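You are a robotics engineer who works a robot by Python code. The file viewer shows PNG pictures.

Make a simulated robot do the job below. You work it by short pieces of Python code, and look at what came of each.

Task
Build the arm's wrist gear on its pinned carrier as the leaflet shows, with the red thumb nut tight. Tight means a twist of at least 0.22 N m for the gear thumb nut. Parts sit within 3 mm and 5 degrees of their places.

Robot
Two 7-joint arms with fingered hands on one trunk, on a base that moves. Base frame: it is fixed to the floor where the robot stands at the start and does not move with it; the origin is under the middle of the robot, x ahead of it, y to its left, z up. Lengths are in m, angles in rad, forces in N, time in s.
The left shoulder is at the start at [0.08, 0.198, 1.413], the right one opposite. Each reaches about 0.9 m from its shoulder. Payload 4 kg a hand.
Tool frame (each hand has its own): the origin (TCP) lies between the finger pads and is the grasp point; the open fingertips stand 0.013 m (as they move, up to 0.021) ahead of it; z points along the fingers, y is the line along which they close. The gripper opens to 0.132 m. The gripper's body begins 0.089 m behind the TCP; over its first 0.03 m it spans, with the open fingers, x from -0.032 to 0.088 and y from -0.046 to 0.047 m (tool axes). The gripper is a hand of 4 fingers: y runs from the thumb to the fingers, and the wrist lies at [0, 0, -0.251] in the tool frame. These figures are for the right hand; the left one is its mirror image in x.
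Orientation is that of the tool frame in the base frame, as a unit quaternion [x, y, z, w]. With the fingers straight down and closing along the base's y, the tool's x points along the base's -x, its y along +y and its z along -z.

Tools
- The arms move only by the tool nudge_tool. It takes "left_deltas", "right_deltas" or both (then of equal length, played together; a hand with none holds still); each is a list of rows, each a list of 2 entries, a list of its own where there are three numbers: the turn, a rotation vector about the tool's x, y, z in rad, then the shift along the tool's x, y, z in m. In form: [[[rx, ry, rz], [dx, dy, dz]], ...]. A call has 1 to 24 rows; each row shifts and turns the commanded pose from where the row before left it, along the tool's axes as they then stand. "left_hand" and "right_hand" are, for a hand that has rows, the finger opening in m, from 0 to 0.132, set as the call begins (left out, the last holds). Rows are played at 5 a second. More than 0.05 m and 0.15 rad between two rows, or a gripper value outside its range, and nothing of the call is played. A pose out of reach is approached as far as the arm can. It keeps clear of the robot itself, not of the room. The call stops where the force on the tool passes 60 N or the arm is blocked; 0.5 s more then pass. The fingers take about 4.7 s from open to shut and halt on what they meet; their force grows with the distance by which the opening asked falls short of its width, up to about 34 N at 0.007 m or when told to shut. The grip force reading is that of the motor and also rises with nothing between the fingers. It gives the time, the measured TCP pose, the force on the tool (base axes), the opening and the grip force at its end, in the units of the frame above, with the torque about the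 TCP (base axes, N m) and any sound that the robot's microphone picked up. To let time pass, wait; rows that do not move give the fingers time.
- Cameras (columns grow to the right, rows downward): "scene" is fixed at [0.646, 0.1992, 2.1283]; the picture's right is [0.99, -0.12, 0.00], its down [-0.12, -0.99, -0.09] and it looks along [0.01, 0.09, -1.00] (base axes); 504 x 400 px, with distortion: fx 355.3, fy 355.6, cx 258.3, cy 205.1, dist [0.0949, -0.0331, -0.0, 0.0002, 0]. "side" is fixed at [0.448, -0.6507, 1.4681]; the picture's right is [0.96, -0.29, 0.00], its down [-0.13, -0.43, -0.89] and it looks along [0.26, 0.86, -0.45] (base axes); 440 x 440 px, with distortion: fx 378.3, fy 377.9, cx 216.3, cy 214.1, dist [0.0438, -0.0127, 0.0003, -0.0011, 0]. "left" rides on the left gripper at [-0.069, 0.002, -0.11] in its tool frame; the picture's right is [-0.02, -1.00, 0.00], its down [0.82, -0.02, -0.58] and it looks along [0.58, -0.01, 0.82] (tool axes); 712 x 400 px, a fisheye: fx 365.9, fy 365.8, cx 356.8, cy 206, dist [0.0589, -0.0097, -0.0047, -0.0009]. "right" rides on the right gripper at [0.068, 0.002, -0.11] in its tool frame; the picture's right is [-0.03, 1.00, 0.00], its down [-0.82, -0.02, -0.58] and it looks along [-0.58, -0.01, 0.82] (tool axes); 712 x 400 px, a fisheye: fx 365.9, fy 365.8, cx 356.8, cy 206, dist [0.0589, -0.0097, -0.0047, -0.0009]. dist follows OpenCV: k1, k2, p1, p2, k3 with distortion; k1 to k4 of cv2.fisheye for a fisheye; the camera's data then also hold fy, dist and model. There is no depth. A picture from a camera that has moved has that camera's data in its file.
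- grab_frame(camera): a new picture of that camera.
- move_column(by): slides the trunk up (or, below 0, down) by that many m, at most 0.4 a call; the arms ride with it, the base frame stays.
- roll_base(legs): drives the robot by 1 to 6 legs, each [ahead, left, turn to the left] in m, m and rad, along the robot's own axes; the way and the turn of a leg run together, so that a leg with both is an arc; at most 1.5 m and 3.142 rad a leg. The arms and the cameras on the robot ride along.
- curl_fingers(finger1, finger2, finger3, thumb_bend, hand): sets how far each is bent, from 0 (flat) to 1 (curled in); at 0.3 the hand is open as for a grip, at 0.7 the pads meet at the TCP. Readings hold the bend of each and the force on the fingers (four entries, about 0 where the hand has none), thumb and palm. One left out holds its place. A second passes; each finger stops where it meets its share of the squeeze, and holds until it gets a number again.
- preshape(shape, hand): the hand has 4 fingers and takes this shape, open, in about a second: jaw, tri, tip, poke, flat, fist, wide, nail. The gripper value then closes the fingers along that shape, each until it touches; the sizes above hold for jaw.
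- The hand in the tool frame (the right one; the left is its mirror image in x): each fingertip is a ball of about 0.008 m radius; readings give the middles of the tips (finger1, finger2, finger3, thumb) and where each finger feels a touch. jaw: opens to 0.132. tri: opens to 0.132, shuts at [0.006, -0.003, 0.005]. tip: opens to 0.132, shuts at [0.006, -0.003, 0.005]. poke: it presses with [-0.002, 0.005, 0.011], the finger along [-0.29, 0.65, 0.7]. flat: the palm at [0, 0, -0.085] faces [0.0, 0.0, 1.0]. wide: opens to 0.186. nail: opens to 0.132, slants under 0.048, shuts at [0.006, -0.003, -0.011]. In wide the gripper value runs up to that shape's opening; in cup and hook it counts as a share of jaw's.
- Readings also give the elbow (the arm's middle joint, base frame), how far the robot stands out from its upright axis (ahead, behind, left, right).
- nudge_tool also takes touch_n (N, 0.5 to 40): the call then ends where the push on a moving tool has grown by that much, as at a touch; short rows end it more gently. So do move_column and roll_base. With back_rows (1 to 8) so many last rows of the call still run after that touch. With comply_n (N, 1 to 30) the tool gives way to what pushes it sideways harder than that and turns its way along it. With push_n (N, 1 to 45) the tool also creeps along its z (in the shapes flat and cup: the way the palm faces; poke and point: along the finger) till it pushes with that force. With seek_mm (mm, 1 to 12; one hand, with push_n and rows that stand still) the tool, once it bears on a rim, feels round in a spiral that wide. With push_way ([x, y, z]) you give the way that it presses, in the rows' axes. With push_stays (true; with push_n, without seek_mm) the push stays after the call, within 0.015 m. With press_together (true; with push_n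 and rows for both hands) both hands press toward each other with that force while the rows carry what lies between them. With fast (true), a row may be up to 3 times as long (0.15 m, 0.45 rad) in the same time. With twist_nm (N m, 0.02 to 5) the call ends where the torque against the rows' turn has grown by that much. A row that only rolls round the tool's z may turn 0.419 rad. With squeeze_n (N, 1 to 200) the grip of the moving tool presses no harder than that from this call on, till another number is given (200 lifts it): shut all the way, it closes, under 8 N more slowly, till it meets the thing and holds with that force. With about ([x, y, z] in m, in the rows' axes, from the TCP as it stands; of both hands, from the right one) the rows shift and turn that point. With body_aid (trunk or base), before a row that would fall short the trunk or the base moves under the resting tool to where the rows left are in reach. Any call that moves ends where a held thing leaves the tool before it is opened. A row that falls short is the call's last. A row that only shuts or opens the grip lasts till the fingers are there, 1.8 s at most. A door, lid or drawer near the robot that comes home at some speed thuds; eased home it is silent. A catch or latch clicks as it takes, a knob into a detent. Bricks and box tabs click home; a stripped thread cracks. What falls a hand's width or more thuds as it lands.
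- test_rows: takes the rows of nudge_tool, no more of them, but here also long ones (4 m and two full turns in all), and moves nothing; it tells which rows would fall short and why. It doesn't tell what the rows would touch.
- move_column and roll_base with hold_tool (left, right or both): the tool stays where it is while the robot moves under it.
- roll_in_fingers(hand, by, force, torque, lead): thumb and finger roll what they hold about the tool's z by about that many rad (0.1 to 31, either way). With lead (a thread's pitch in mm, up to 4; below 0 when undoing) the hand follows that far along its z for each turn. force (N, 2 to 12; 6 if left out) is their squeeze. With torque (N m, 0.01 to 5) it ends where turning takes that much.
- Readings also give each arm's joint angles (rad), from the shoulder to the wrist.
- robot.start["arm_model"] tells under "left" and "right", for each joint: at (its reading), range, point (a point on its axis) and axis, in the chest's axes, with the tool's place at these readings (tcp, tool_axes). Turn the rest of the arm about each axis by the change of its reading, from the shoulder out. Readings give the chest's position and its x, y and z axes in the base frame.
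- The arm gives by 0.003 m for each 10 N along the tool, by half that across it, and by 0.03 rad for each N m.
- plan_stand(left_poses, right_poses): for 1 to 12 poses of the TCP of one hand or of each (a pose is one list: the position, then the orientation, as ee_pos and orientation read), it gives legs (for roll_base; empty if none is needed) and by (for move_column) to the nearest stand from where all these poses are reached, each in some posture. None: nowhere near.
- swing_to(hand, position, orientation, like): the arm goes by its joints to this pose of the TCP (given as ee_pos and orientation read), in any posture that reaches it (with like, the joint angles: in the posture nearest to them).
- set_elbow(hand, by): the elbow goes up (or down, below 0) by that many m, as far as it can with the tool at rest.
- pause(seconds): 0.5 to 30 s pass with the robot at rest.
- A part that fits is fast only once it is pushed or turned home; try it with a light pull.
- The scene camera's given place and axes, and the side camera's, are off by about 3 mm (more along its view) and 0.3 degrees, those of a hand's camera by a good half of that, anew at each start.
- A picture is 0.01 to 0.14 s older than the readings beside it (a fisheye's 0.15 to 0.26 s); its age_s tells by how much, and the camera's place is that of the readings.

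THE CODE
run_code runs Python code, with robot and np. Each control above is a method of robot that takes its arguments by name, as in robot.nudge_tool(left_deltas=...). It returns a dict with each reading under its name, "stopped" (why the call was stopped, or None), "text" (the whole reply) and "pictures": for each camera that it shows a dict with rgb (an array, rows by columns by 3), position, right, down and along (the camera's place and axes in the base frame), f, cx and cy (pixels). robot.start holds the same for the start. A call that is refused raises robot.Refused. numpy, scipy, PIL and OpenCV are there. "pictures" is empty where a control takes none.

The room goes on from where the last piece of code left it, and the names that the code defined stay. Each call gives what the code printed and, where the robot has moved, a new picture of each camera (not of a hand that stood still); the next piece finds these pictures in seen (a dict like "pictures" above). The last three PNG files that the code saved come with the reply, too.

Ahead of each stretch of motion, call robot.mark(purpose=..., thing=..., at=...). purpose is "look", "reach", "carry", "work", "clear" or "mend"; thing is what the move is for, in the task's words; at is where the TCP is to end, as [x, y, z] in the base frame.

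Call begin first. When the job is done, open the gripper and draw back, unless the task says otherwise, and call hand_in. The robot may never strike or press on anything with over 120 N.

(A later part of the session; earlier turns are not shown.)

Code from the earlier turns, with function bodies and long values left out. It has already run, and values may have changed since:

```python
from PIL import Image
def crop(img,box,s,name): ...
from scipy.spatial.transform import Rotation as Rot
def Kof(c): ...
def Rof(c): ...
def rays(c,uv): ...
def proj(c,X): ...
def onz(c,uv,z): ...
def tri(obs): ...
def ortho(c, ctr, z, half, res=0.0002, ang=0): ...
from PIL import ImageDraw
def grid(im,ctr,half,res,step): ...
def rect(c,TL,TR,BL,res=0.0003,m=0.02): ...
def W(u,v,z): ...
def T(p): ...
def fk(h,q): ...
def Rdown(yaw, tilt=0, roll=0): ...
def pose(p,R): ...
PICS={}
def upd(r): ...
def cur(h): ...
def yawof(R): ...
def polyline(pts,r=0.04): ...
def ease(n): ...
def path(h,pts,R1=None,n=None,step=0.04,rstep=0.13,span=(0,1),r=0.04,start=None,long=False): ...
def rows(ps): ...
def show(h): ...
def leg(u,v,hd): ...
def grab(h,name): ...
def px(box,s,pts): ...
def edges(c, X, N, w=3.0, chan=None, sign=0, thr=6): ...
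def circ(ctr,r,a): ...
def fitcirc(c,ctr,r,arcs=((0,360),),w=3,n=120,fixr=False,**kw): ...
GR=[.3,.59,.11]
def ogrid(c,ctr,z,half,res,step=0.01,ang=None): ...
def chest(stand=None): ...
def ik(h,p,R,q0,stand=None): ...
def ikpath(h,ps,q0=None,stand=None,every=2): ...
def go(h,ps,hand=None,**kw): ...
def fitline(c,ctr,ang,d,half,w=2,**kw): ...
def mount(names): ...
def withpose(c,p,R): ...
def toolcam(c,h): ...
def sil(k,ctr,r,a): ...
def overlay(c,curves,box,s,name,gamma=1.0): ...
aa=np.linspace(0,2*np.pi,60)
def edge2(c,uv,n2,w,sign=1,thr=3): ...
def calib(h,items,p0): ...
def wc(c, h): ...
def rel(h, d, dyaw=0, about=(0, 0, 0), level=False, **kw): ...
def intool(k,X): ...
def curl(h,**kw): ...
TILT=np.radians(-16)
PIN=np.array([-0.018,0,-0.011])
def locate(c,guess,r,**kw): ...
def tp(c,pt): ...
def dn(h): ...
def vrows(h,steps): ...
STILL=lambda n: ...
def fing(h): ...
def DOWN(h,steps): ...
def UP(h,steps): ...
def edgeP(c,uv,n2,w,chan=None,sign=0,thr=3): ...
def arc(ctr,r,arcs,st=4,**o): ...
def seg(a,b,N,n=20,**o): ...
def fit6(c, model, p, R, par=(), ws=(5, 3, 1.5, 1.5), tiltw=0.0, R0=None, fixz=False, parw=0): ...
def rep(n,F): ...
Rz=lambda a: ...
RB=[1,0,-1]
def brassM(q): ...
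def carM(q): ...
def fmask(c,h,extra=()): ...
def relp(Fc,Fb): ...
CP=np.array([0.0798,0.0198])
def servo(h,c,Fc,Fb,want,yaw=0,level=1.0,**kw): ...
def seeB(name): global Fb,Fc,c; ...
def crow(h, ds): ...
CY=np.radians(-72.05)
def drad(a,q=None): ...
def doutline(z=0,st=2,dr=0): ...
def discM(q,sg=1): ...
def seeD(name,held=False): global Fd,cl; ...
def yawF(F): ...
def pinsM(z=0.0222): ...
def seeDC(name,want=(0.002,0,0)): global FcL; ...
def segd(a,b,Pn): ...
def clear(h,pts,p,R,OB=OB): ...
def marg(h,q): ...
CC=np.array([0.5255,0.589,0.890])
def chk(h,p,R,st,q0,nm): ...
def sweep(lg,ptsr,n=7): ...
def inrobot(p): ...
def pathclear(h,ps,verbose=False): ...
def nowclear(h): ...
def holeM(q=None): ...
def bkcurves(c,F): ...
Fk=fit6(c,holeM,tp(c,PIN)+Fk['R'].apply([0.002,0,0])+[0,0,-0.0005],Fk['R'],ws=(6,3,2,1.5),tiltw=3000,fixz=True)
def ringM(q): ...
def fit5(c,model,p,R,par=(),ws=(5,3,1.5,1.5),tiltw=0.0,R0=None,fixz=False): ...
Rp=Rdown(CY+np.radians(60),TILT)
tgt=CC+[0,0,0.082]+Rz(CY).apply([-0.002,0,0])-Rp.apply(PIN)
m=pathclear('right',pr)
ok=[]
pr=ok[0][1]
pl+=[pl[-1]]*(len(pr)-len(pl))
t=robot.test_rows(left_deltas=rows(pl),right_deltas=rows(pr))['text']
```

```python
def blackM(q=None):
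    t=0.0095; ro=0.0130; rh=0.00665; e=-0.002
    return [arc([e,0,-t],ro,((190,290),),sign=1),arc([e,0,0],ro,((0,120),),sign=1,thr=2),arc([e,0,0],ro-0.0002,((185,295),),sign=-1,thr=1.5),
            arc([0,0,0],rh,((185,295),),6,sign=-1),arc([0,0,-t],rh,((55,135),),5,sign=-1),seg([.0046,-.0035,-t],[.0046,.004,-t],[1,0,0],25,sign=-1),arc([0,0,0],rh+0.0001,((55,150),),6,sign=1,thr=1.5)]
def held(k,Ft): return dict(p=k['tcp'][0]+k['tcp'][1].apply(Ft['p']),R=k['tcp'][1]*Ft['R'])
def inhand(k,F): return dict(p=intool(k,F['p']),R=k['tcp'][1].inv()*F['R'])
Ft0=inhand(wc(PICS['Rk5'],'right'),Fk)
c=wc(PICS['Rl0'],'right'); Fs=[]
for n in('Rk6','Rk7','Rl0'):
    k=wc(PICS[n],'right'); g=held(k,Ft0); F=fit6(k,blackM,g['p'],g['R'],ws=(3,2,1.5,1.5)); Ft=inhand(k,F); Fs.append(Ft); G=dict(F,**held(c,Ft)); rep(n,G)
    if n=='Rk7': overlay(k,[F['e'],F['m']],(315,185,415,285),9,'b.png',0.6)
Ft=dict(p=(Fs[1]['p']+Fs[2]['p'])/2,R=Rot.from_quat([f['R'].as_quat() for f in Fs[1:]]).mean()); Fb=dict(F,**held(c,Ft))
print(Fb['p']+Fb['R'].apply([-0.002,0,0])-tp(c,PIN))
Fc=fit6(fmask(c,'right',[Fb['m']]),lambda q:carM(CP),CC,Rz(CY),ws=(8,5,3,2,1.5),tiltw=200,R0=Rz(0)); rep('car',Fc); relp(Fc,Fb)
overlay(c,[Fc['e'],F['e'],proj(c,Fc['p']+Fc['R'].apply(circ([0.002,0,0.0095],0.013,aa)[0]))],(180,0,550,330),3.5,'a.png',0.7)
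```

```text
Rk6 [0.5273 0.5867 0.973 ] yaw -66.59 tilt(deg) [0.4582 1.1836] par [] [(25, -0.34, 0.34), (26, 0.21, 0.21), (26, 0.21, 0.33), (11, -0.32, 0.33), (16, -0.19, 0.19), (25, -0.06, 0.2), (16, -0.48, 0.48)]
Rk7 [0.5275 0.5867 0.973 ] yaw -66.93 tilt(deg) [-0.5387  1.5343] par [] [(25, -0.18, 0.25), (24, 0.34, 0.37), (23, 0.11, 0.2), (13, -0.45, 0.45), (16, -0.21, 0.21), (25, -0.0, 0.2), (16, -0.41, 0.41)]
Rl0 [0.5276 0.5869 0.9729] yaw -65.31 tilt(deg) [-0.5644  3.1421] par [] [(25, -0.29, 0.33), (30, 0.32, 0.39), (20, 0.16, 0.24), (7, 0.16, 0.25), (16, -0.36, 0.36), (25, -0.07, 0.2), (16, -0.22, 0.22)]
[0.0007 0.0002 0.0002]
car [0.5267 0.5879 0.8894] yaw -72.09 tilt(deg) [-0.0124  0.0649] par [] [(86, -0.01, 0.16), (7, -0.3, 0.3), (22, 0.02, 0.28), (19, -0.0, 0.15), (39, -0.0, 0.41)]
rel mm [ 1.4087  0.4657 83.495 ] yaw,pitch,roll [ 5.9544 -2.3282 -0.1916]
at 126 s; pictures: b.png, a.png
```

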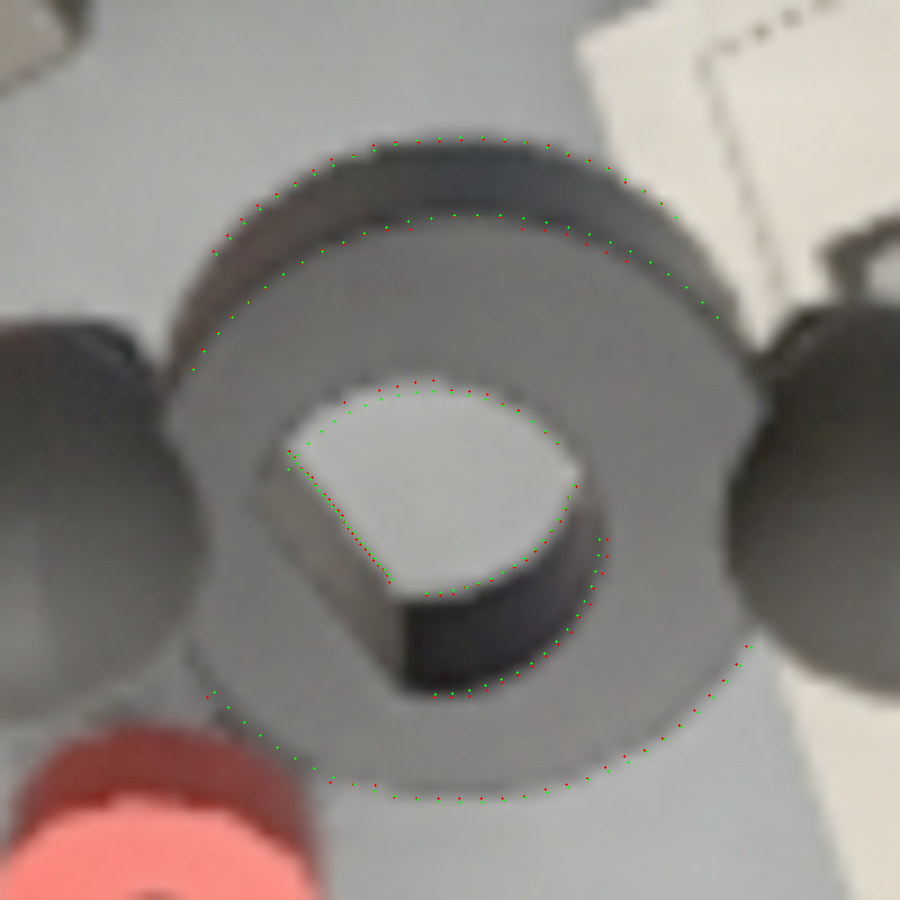

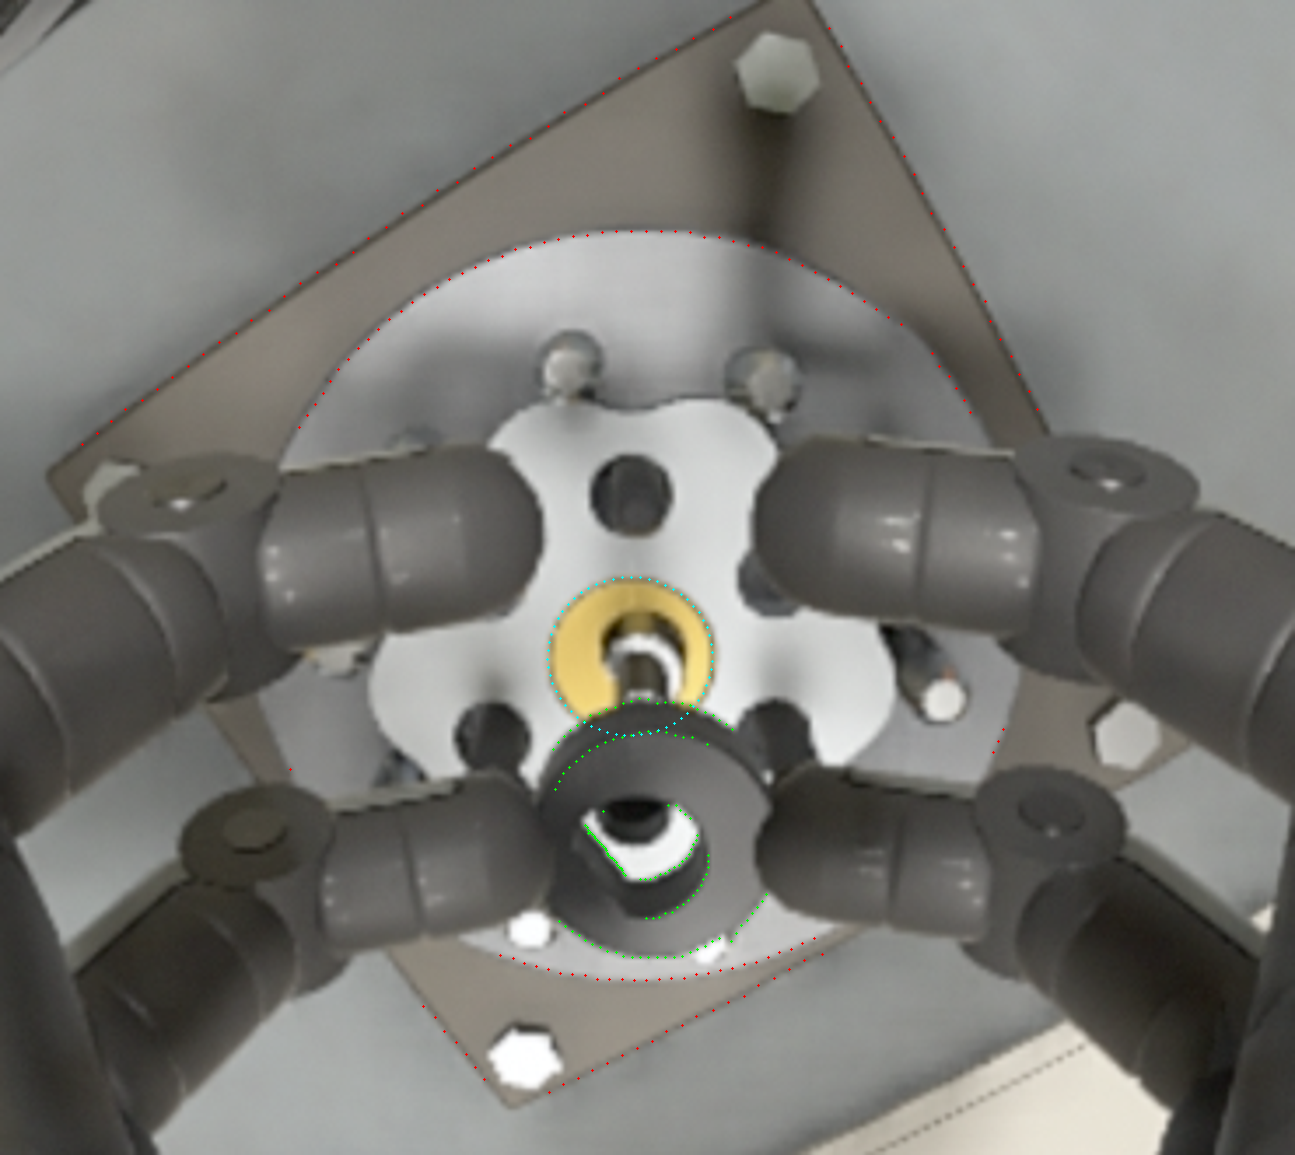

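```python
tiles=[]
for n in('Rk5','Rk6','Rk7','Rl0'):
    k=wc(PICS[n],'right'); g=held(k,Ft); Ri=g['R'].inv(); kk=withpose(k,Ri.apply(k['position']-g['p']),Ri*Rot.from_matrix(Rof(k)))
    a=fitline(kk,[0,0.0003,-0.0095],0,0.0046,0.0032,w=1.5,chan=GR,sign=-1,thr=1); b=fitline(kk,[0,0,0],0,0.0047,0.0036,w=1.5,chan=GR,sign=0,thr=0.7)
    print(n,np.degrees(a[0]),a[1:4],np.degrees(b[0]),b[1:4])
    if n!='Rk5': tiles.append(np.vstack([np.array(ogrid(kk,(0,0),z,0.009,0.00004,0.0045,0).point(lambda v:int(255*(v/255)**0.55))) for z in(0,-0.0095)]))
Image.fromarray(np.hstack(tiles)).save('a.png')
def pinpts():
    o=[]
    for b in np.radians([0,120,240]):
        for z,r_ in [(z,.0035) for z in np.arange(.012,.0286,.001)]+[(.029,.003),(.030,.002)]: o.append(circ([.026*np.cos(b),.026*np.sin(b),z],r_,aa[::2])[0])
    n=len(np.vstack(o))
    for b in np.radians(np.arange(0,360,36)):
        for z,r_ in [(z,.005) for z in np.arange(.008,.0206,.002)]+[(.0213,.004),(.0222,.003),(.0222,.001)]: o.append(circ([.046*np.cos(b),.046*np.sin(b),z],r_,aa[::2])[0])
    return np.vstack(o),n
PP,nb=pinpts()
def fingclear(Ft,top,yaw,ytip):
    Rw=Rz(np.radians(yaw)); Rt=Rw*Ft['R'].inv(); pt=np.array([0,0,top])-Rt.apply(Ft['p']); out=[]
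    for x in(-.018,.018):
        for s in(1,-1):
            t=pt+Rt.apply([x,s*ytip,-.011]); d=pt+Rt.apply([x,s*(ytip+.0195),-.0228])
            out.append((round(1e3*(segd(t,d,PP[:nb])-.008),1),round(1e3*min(segd(t,d,PP[nb:])-.008,segd(d,d,PP[nb:])-.0105),1)))
    return np.array(out).tolist()
for yaw in(0,2):
  for top in(0.027,0.025,0.023,0.021): print(yaw,top,fingclear(Ft,top,yaw,0.018),fingclear(Ft,top,yaw,0.0225))
```

```text
Rk5 -1.0150768891110027 (np.float64(0.004191453358248674), np.float64(0.00017311241278194882), 39) -2.262955424192057 (np.float64(0.004819410463331135), np.float64(8.865365922242768e-05), 39)
Rk6 -2.58319839595214 (np.float64(0.004363021358690703), np.float64(1.6925974547793692e-05), 40) 1.3636216954701024 (np.float64(0.0048256473181061315), np.float64(5.324029791478179e-05), 38)
Rk7 -2.819826540551222 (np.float64(0.004587216638717406), np.float64(4.3094519290104005e-05), 40) 0.16287930072781606 (np.float64(0.005099999600425221), np.float64(2.5853909875275544e-05), 40)
Rl0 -0.8151692860750195 (np.float64(0.004654073466942852), np.float64(3.63449935538605e-05), 40) -3.7549087405672363 (np.float64(0.004845496405994823), np.float64(5.097846345718856e-05), 40)
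0 0.027 [[0.5, 7.7], [4.7, 5.3], [14.7, 8.9], [8.7, 7.3]] [[0.8, 7.1], [5.4, 3.8], [18.5, 10.3], [12.0, 8.1]]
0 0.025 [[0.1, 5.7], [4.6, 3.5], [13.9, 7.0], [7.8, 5.4]] [[0.8, 5.2], [5.4, 1.9], [17.8, 8.5], [11.3, 6.4]]
0 0.023 [[-0.0, 3.9], [4.6, 1.7], [13.2, 5.2], [7.1, 3.6]] [[0.8, 3.2], [5.4, -0.1], [17.3, 6.9], [10.7, 4.7]]
0 0.021 [[-0.0, 2.0], [4.6, 0.1], [12.8, 3.4], [6.6, 1.8]] [[0.8, 1.2], [5.4, -2.0], [16.9, 5.3], [10.3, 3.2]]
2 0.027 [[1.3, 7.6], [3.9, 5.4], [14.0, 8.5], [9.3, 7.7]] [[1.7, 7.1], [4.5, 4.0], [17.7, 9.6], [12.7, 8.9]]
2 0.025 [[0.9, 5.7], [3.8, 3.6], [13.1, 6.6], [8.4, 5.8]] [[1.6, 5.2], [4.5, 2.0], [17.0, 7.8], [12.0, 7.2]]
2 0.023 [[0.8, 3.8], [3.8, 1.9], [12.4, 4.7], [7.7, 4.1]] [[1.6, 3.2], [4.5, 0.1], [16.4, 6.1], [11.4, 5.7]]
2 0.021 [[0.8, 1.9], [3.8, 0.3], [11.9, 2.9], [7.3, 2.4]] [[1.6, 1.2], [4.5, -1.8], [16.0, 4.4], [11.1, 4.2]]
at 126 s; pictures: a.png
```

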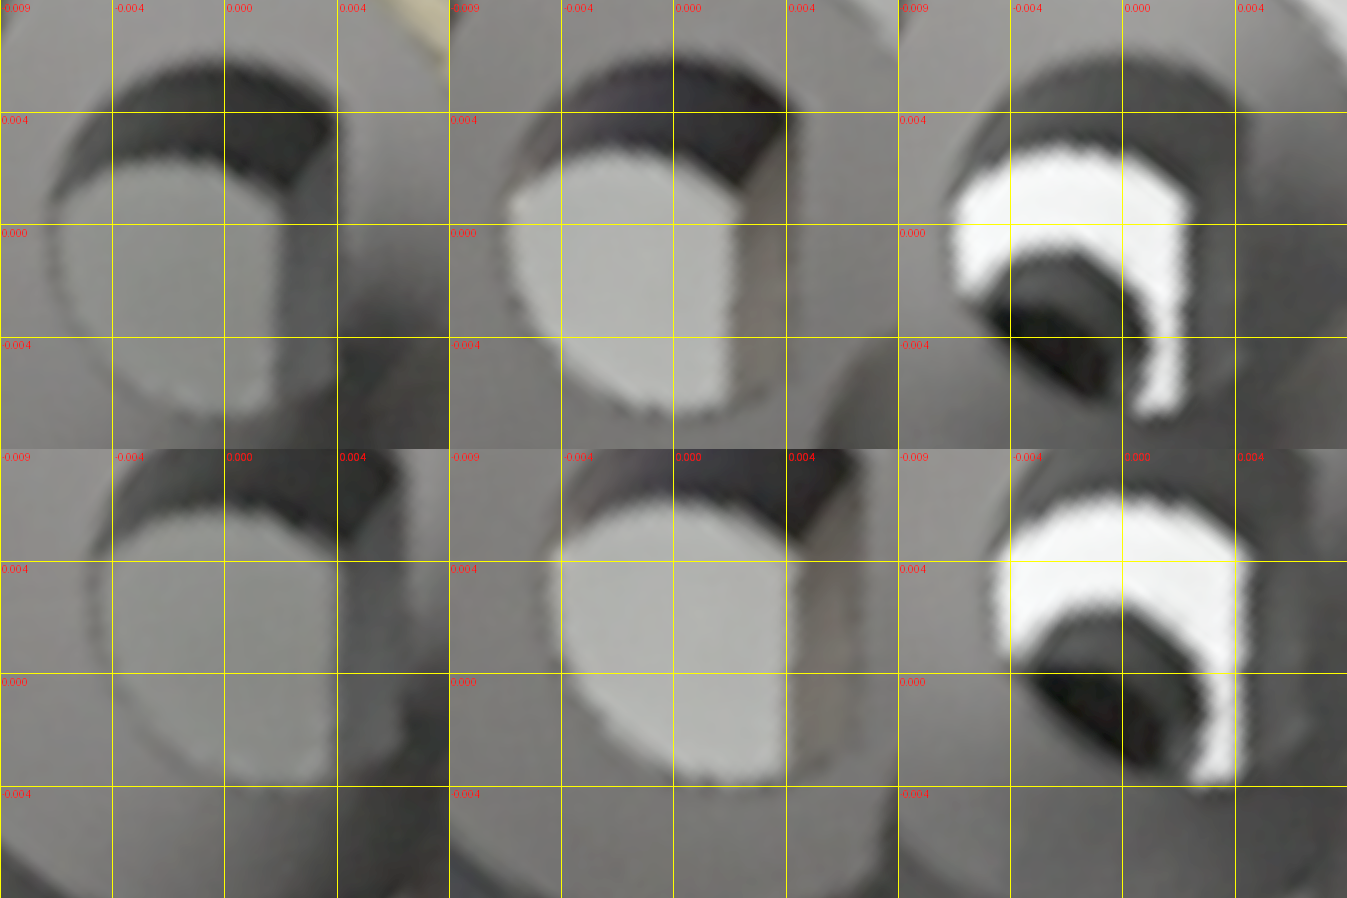

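```python
Ft['R']=Ft['R']*Rz(np.radians(-1.7))
def seeK(name):
    global c,Fc,Fb
    c=wc(grab('right',name),'right'); Fb=held(c,Ft); m=np.vstack([proj(c,Fb['p']+Fb['R'].apply(X)) for X,_,_ in blackM()])
    Fc=fit6(fmask(c,'right',[m]),lambda q:carM(CP),Fc['p'],Rz(CY),ws=(7,4,3,2,1.5),tiltw=200,R0=Rz(0)); rep('car',Fc)
    sh=np.vstack([proj(c,Fc['p']+Fc['R'].apply(circ([0,0,z],r_,aa)[0])) for z,r_ in((0.055,0.003),)])
    overlay(c,[Fc['e'],m,sh],(220,40,510,340),4.5,'a.png',0.65)
    return relp(Fc,Fb)
Fb=held(c,Ft); ps=servo('right',c,Fc,Fb,[0.0007,0,0.069],level=0.6,step=0.007); print(ps[-1][0]-ps[0][0])
r=go('right',rows(ps)+STILL(2)); fing('right')
d,e=seeK('Rl1')
```

```text
[-0.0002  0.0022 -0.0142]
right t 127.5 stop None p [0.5047 0.5946 0.9542] uv [0.6594 0.4165] yaw -16.07 zax [-0.2674  0.1022 -0.9581] w 0.0187 g 0.0 F [0.7, -0.3, -0.4] M [-0.02, 0.03, 0.0] q [-0.684, 0.065, 0.78, 0.97, 2.621, 2.267, 2.307]
   left_mean force : [-0.09, 0.45, -3.04]
   left_touch : [None, [0.0192, 0.0406, 0.0049], [0.0171, -0.04, 0.0044], None]
   right_mean force : [-0.19, 0.17, -0.22]
   right_touch : [None, [-0.0181, 0.0129, -0.0069], [-0.0204, -0.0135, -0.0073], None]
   right joints allow a turn about the tool's z of : [0.698, -5.411]
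   stops so far : 2, the hardest at 62 N
  tips [[0.0182, 0.017, -0.0108], [-0.0177, 0.0182, -0.0114], [-0.0177, -0.0179, -0.0108], [0.018, -0.0169, -0.0109]] [0.1, 23.2, 23.3, 0.0, 0.0, 0.0]
car [0.5255 0.5886 0.8895] yaw -72.13 tilt(deg) [0.0282 0.0701] par [] [(81, 0.03, 0.16), (11, -0.13, 0.33), (22, 0.02, 0.28), (19, 0.01, 0.23), (37, -0.01, 0.28)]
rel mm [ 1.9756  0.0036 70.0495] yaw,pitch,roll [-0.1749 -0.9466 -0.2486]
at 128 s; pictures: scene, right, side, a.png
```

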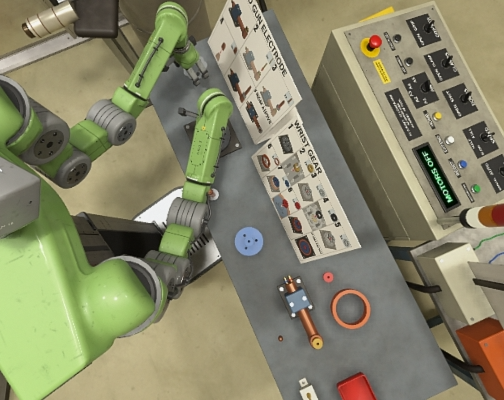

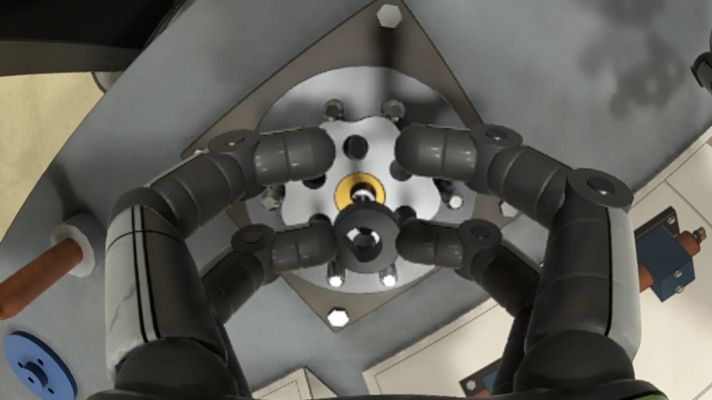

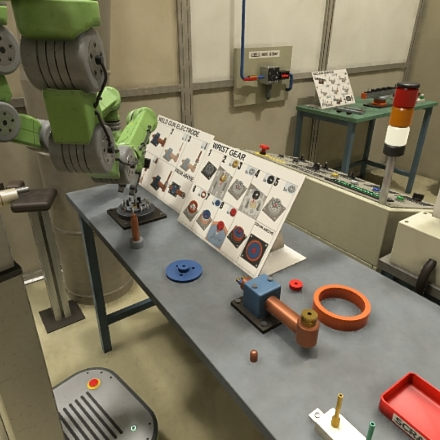

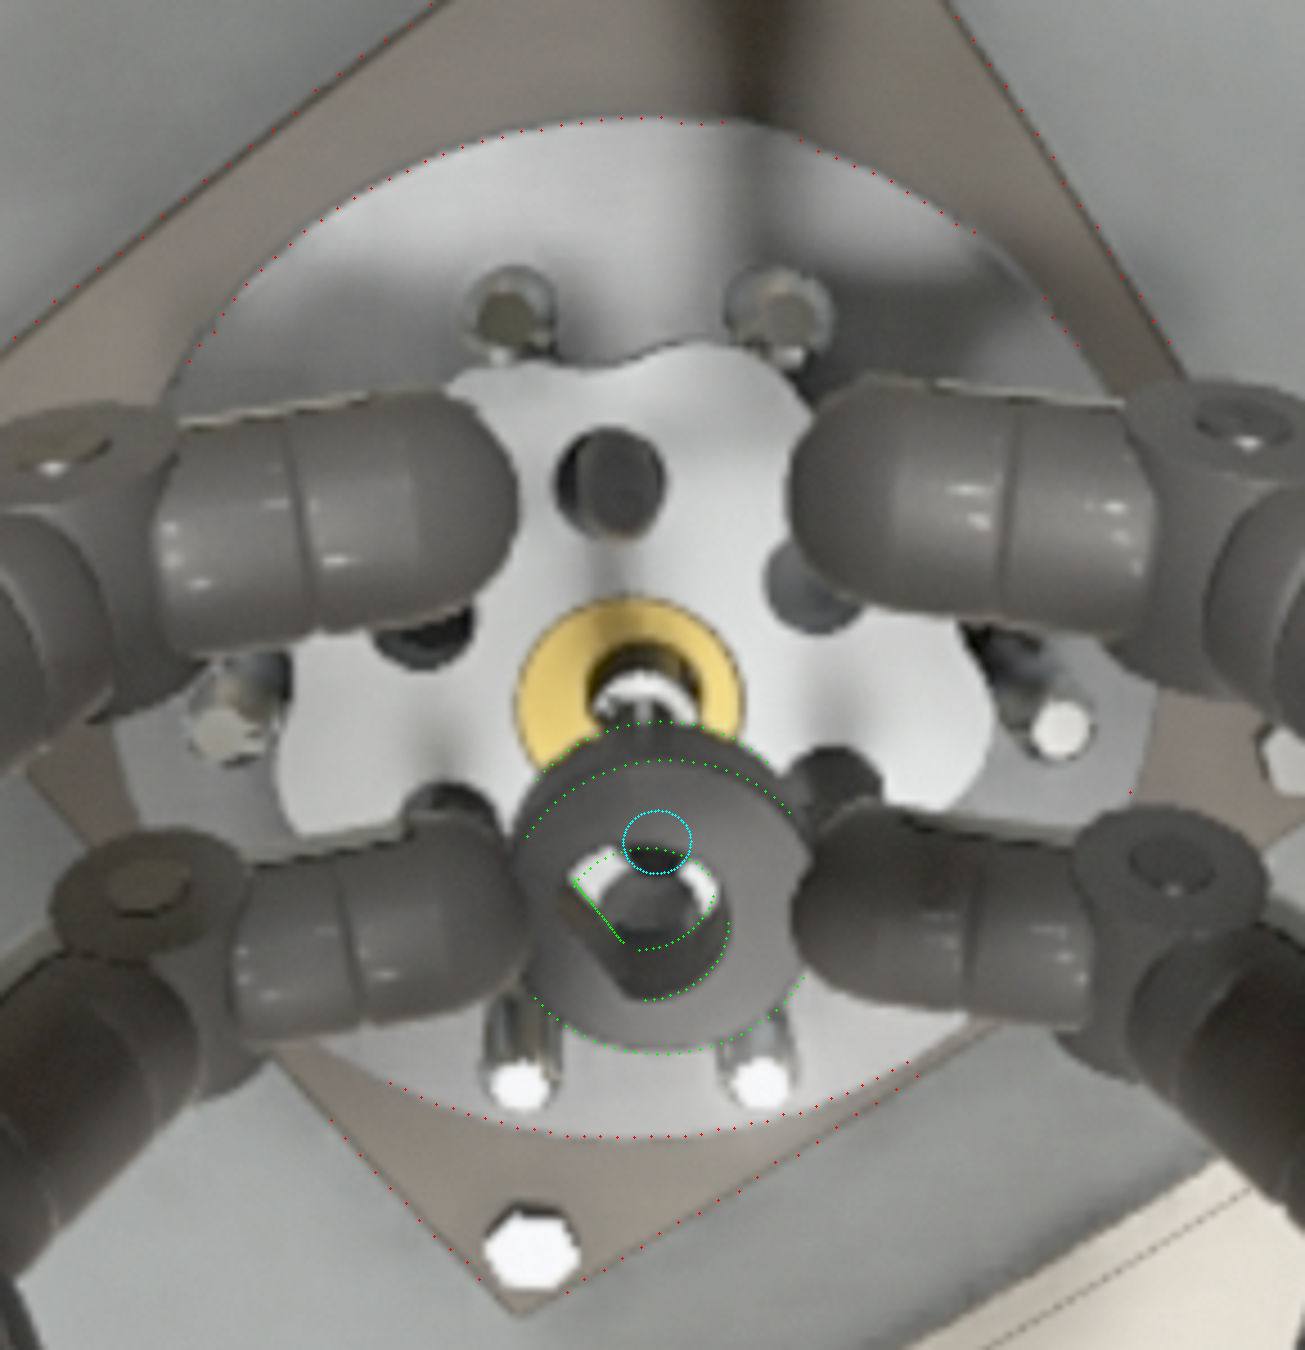

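```python
def objcam(k,F):
    Ri=F['R'].inv(); return withpose(k,Ri.apply(k['position']-F['p']),Ri*Rot.from_matrix(Rof(k)))
def Dsh(r,fl,z,n=50):
    a0=np.arccos(fl/r); a=np.linspace(a0,2*np.pi-a0,n); h=r*np.sin(a0)
    return np.vstack([circ([0,0,z],r,a)[0],np.linspace([fl,-h,z],[fl,h,z],14)])
k5=wc(PICS['Le5'],'left'); F5=fit6(fmask(k5,'left'),lambda q:carM(CP),[0.5259,0.5891,0.8921],Rz(CY),ws=(3,2,1.5),tiltw=100,R0=Rz(0))
k4=wc(PICS['Rc4'],'right'); F4=fit6(fmask(k4,'right'),lambda q:carM(CP),[0.5247,0.5887,0.8894],Rz(CY),ws=(3,2,1.5),tiltw=100,R0=Rz(0))
tl_=[]
for k,F in((c,Fc),(k5,F5),(k4,F4)):
    kk=objcam(k,F); im=Image.fromarray(ortho(kk,(0,0),0.0095,0.016,0.00005)); dr=ImageDraw.Draw(im)
    for X,col in((Dsh(.0067,.0046,.0095),'red'),(onz(kk,proj(kk,Dsh(.006,.004,.02)),0.0095),'cyan')):
        for x,y,_ in X: u,v=320+x/5e-5,320-y/5e-5; dr.ellipse([u-1,v-1,u+1,v+1],fill=col)
    tl_.append(np.array(im))
    print(fitcirc(kk,[0.002,0,0.0095],0.0129,w=2,chan=RB,sign=-1,thr=15)[:4])
l=fitline(kk,[0,0,0.0095],0,0.0046,0.0035,w=1.5,chan=[1,0,0],sign=1); print(np.degrees(l[0]),l[1:4])
Image.fromarray(np.hstack(tl_)).save('a.png')
```

```text
(array([0.0019, 0.0004, 0.0095]), np.float64(0.012813112191537978), np.float64(2.8882317013808473e-05), 79)
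(array([0.0022, 0.0006, 0.0095]), np.float64(0.01305579763223671), np.float64(7.224291329616106e-05), 105)
(array([ 0.0021, -0.0003,  0.0095]), np.float64(0.012959809065200766), np.float64(4.2531229572822724e-05), 17)
-2.6845806332390616 (np.float64(0.004847057931430126), np.float64(9.743763197684729e-06), 40)
at 128 s; pictures: a.png
```

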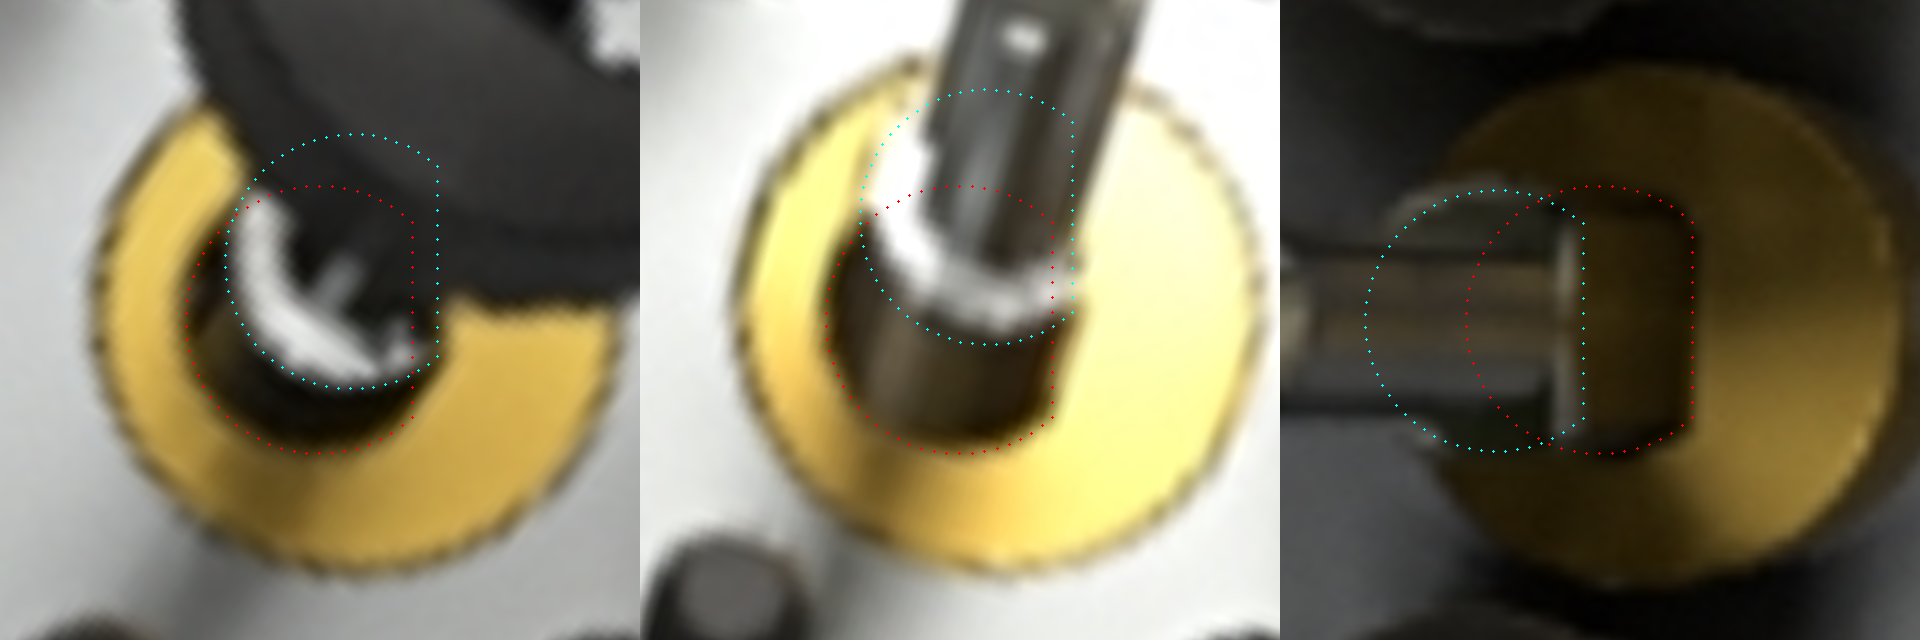

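```python
r=go('right',crow('right',[(-1.0,0,-1.5)]+[(0,0,-3)]*3+[(0,0,-4)]*5+[(-0.4,0,-2.7)]*2+[(0,0,0)]*2),touch_n=2.5); fing('right')
d,e=seeK('Rl2')
```

```text
right t 130.3 stop None p [0.5048 0.5962 0.9184] uv [0.66  0.418] yaw -16.19 zax [-0.2673  0.1025 -0.9582] w 0.0187 g 0.1 F [0.3, 0.8, -1.1] M [-0.02, 0.04, 0.02] q [-0.688, 0.098, 0.677, 0.953, 2.698, 2.133, 2.367]
   left_mean force : [-0.15, -0.05, -2.81]
   left_touch : [None, [0.0197, 0.0406, 0.0051], [0.0179, -0.04, 0.0049], None]
   right_mean force : [-0.27, -0.01, -0.15]
   right_touch : [None, [-0.0189, 0.0135, -0.0075], [-0.0205, -0.0136, -0.008], None]
   right joints allow a turn about the tool's z of : [0.698, -5.411]
   stops so far : 2, the hardest at 62 N
  tips [[0.0182, 0.017, -0.0108], [-0.0177, 0.0182, -0.0114], [-0.0177, -0.0179, -0.0108], [0.018, -0.0169, -0.0109]] [0.1, 23.2, 23.2, 0.0, 0.2, 0.1]
car [0.5256 0.5892 0.8908] yaw -72.16 tilt(deg) [0.0629 0.0615] par [] [(81, 0.05, 0.13), (12, -0.08, 0.1), (18, -0.2, 0.34), (16, -0.24, 0.38), (35, -0.03, 0.31)]
rel mm [ 0.1963 -0.5571 32.9145] yaw,pitch,roll [-0.1705 -1.0246 -0.168 ]
at 130 s; pictures: scene, right, side, a.png
```

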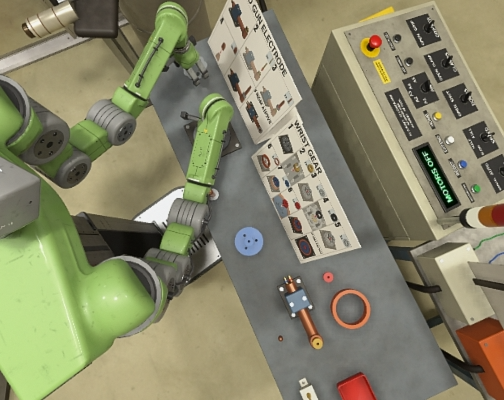

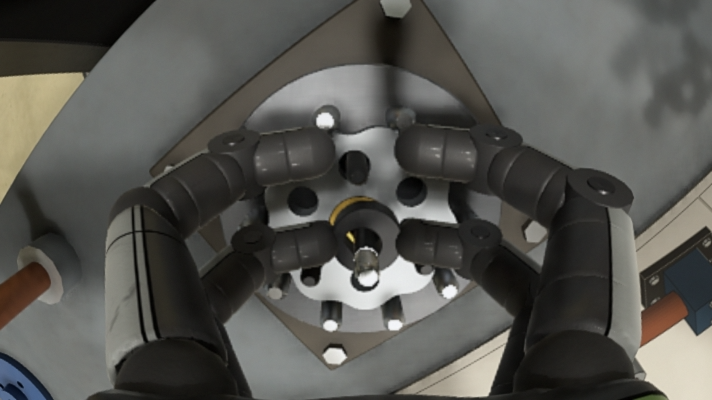

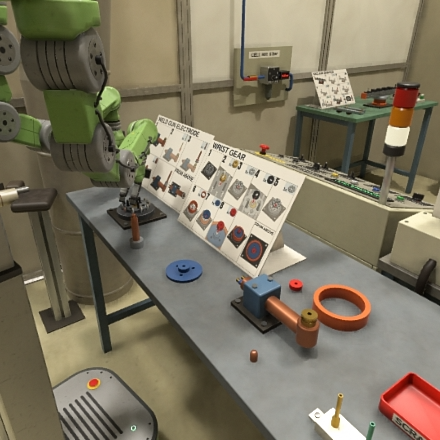

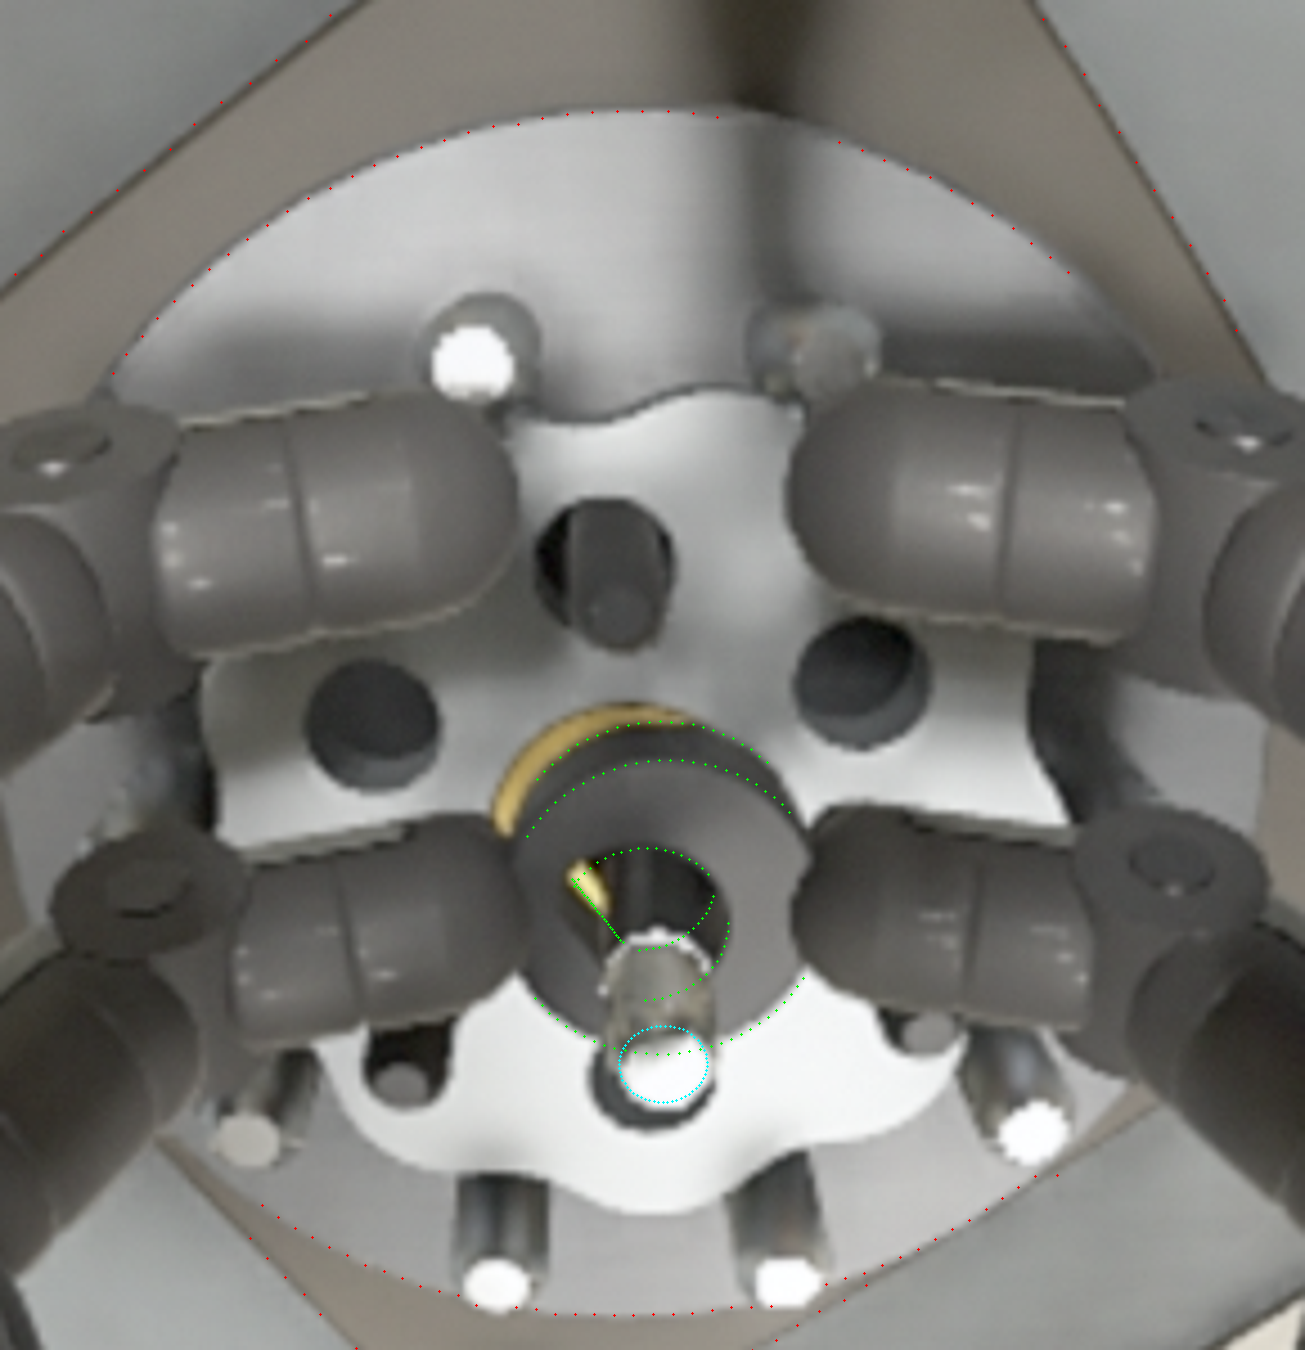

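```python
r=go('right',crow('right',[(-0.3,0.45,-0.8)]+[(0,0,-1.1)]*7+[(0,0,0)]*2),touch_n=2.0); fing('right')
d,e=seeK('Rl3')
```

```text
right t 132.2 stop stopped in row 7 (right hand): the force on the tool changed by as much as was asked; the commanded pose now lies on the row's line, as far along as the tool got p [0.5057 0.5967 0.9133] uv [0.661  0.4182] yaw -15.94 zax [-0.2673  0.1019 -0.9582] w 0.0188 g 0.1 F [1.8, 0.1, 0.2] M [0.03, 0.0, 0.0] q [-0.688, 0.106, 0.663, 0.948, 2.707, 2.115, 2.374]
   left_touch : [None, [0.0187, 0.0404, 0.0048], [0.0179, -0.0401, 0.0052], None]
   right_touch : [None, [-0.0191, 0.0127, -0.0072], [-0.0197, -0.0124, -0.0066], None]
   right joints allow a turn about the tool's z of : [0.524, -5.411]
   stops so far : 2, the hardest at 62 N
   stopped in row 7 (right hand) : the force on the tool changed by as much as was asked; the commanded pose now lies on the row's line, as far along as the tool got
  tips [[0.0182, 0.017, -0.0108], [-0.0177, 0.0182, -0.0114], [-0.0177, -0.0179, -0.0108], [0.018, -0.0169, -0.0109]] [0.0, 24.4, 24.2, 0.0, 0.0, 0.0]
car [0.5265 0.5888 0.8901] yaw -72.03 tilt(deg) [0.1226 0.0557] par [] [(86, 0.15, 0.22), (13, -0.19, 0.36), (18, -0.12, 0.24), (15, -0.28, 0.3), (34, -0.2, 0.33)]
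rel mm [-0.0799  0.3541 28.5441] yaw,pitch,roll [-0.1982 -1.0758 -0.0831]
at 132 s; pictures: scene, right, side, a.png
```

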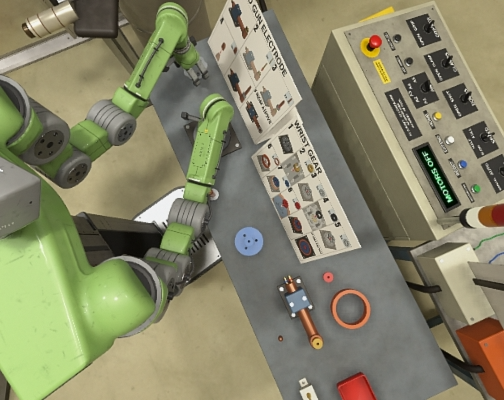

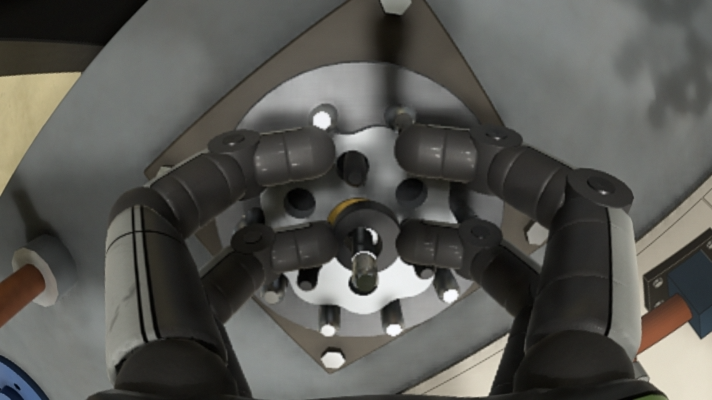

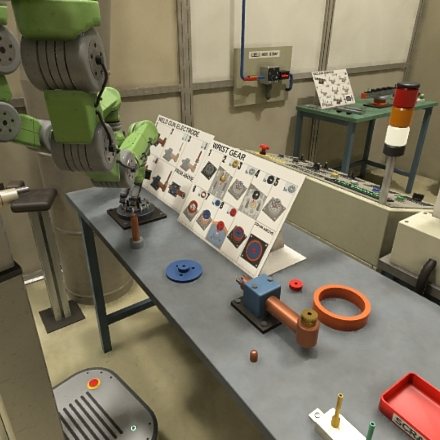

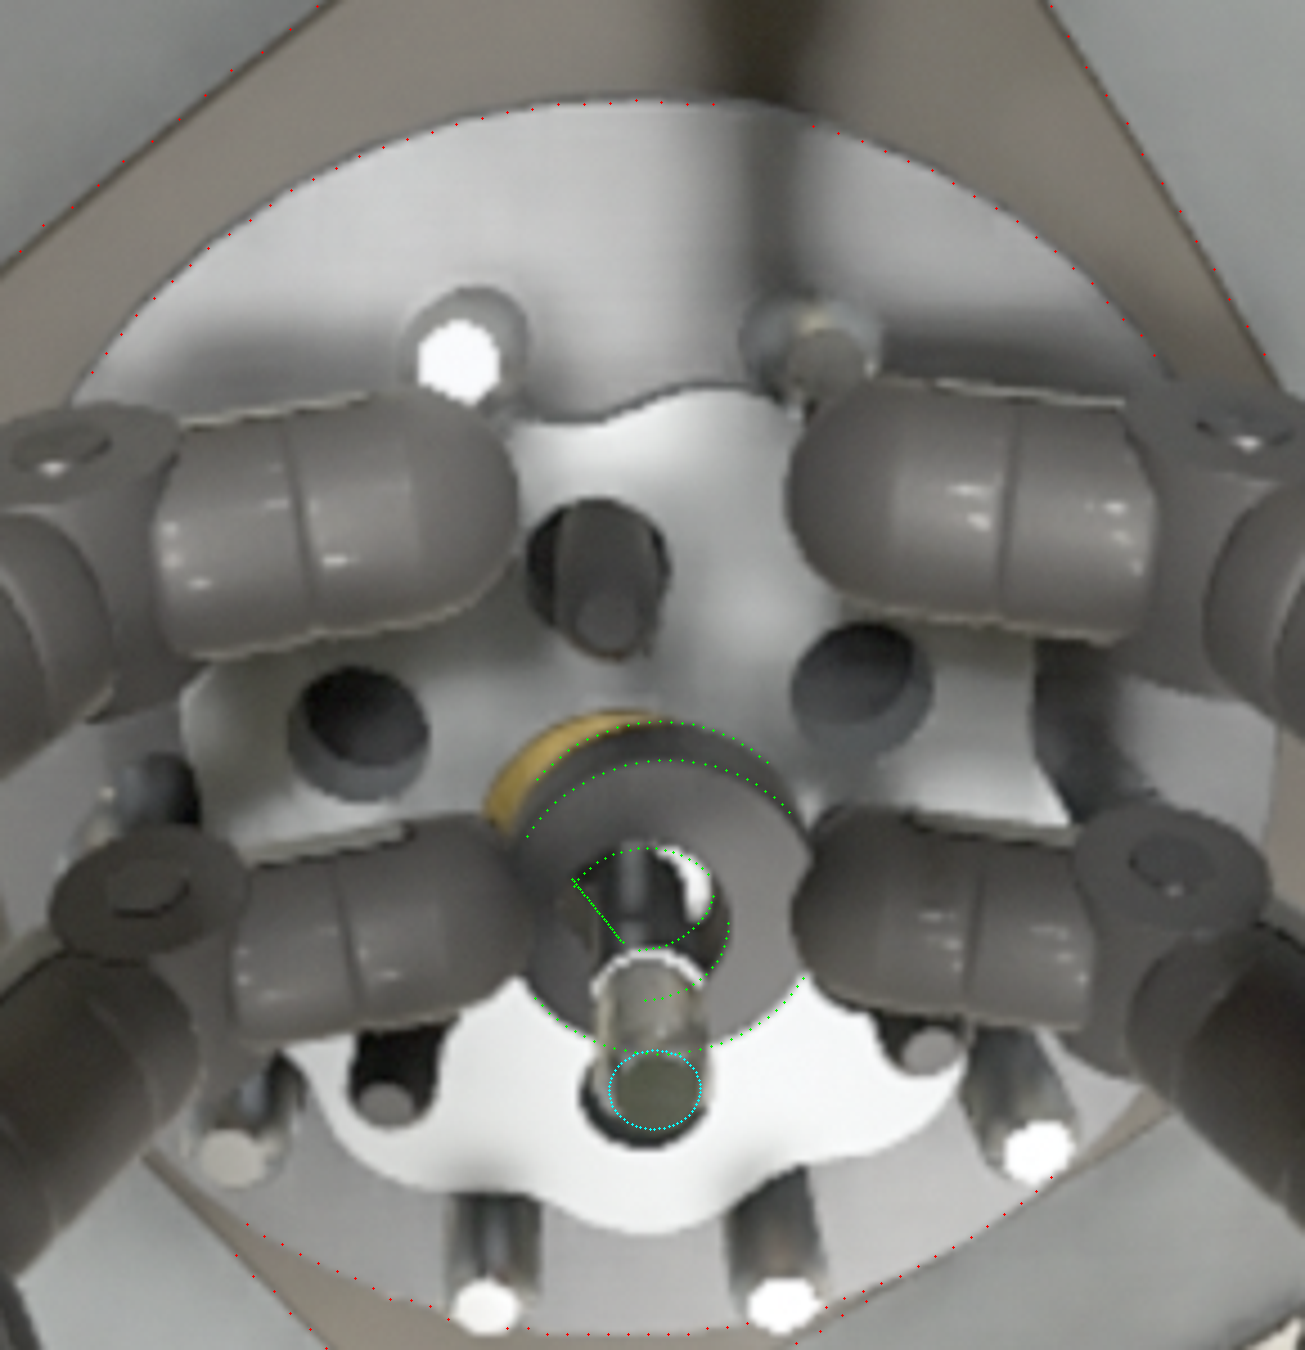

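```python
r=upd(robot.pause(seconds=0.5)); print(Rz(CY).inv().apply(r['right_mean force']))
r=go('right',crow('right',[(0.2,0,-0.8),(0,0,-0.8),(0,0,-0.8),(0,0,-0.8),(0,0,0),(0,0,0)]),touch_n=3.5); fing('right')
if 'right_mean force' in r: print(Rz(CY).inv().apply(r['right_mean force']))
d,e=seeK('Rl4')
```

```text
[1.3134 1.7504 0.51  ]
right t 134.1 stop None p [0.5055 0.5966 0.9112] uv [0.6608 0.4181] yaw -16.04 zax [-0.265   0.1038 -0.9587] w 0.0184 g 0.1 F [2.2, -0.3, 0.0] M [0.02, -0.03, 0.02] q [-0.688, 0.106, 0.656, 0.948, 2.714, 2.103, 2.377]
   left_mean force : [-0.03, 0.08, -3.11]
   left_touch : [None, [0.0187, 0.0412, 0.0046], [0.0183, -0.0396, 0.0052], None]
   right_mean force : [2.63, -0.07, 0.85]
   right_touch : [None, [-0.0192, 0.0143, -0.0074], [-0.0198, -0.0125, -0.0071], None]
   right joints allow a turn about the tool's z of : [0.524, -5.411]
   stops so far : 2, the hardest at 62 N
  tips [[0.0182, 0.017, -0.0108], [-0.0177, 0.0182, -0.0114], [-0.0177, -0.0179, -0.0108], [0.018, -0.0169, -0.0109]] [0.0, 24.8, 23.9, 0.0, 0.0, 0.0]
[0.8771 2.4804 0.85  ]
car [0.5265 0.5892 0.8904] yaw -72.24 tilt(deg) [0.0445 0.068 ] par [] [(83, 0.11, 0.17), (13, -0.25, 0.27), (18, -0.21, 0.22), (14, -0.45, 0.45), (33, -0.08, 0.35)]
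rel mm [-0.0272  0.463  25.7735] yaw,pitch,roll [-0.0613 -0.9393 -0.1015]
at 134 s; pictures: scene, side, a.png
```

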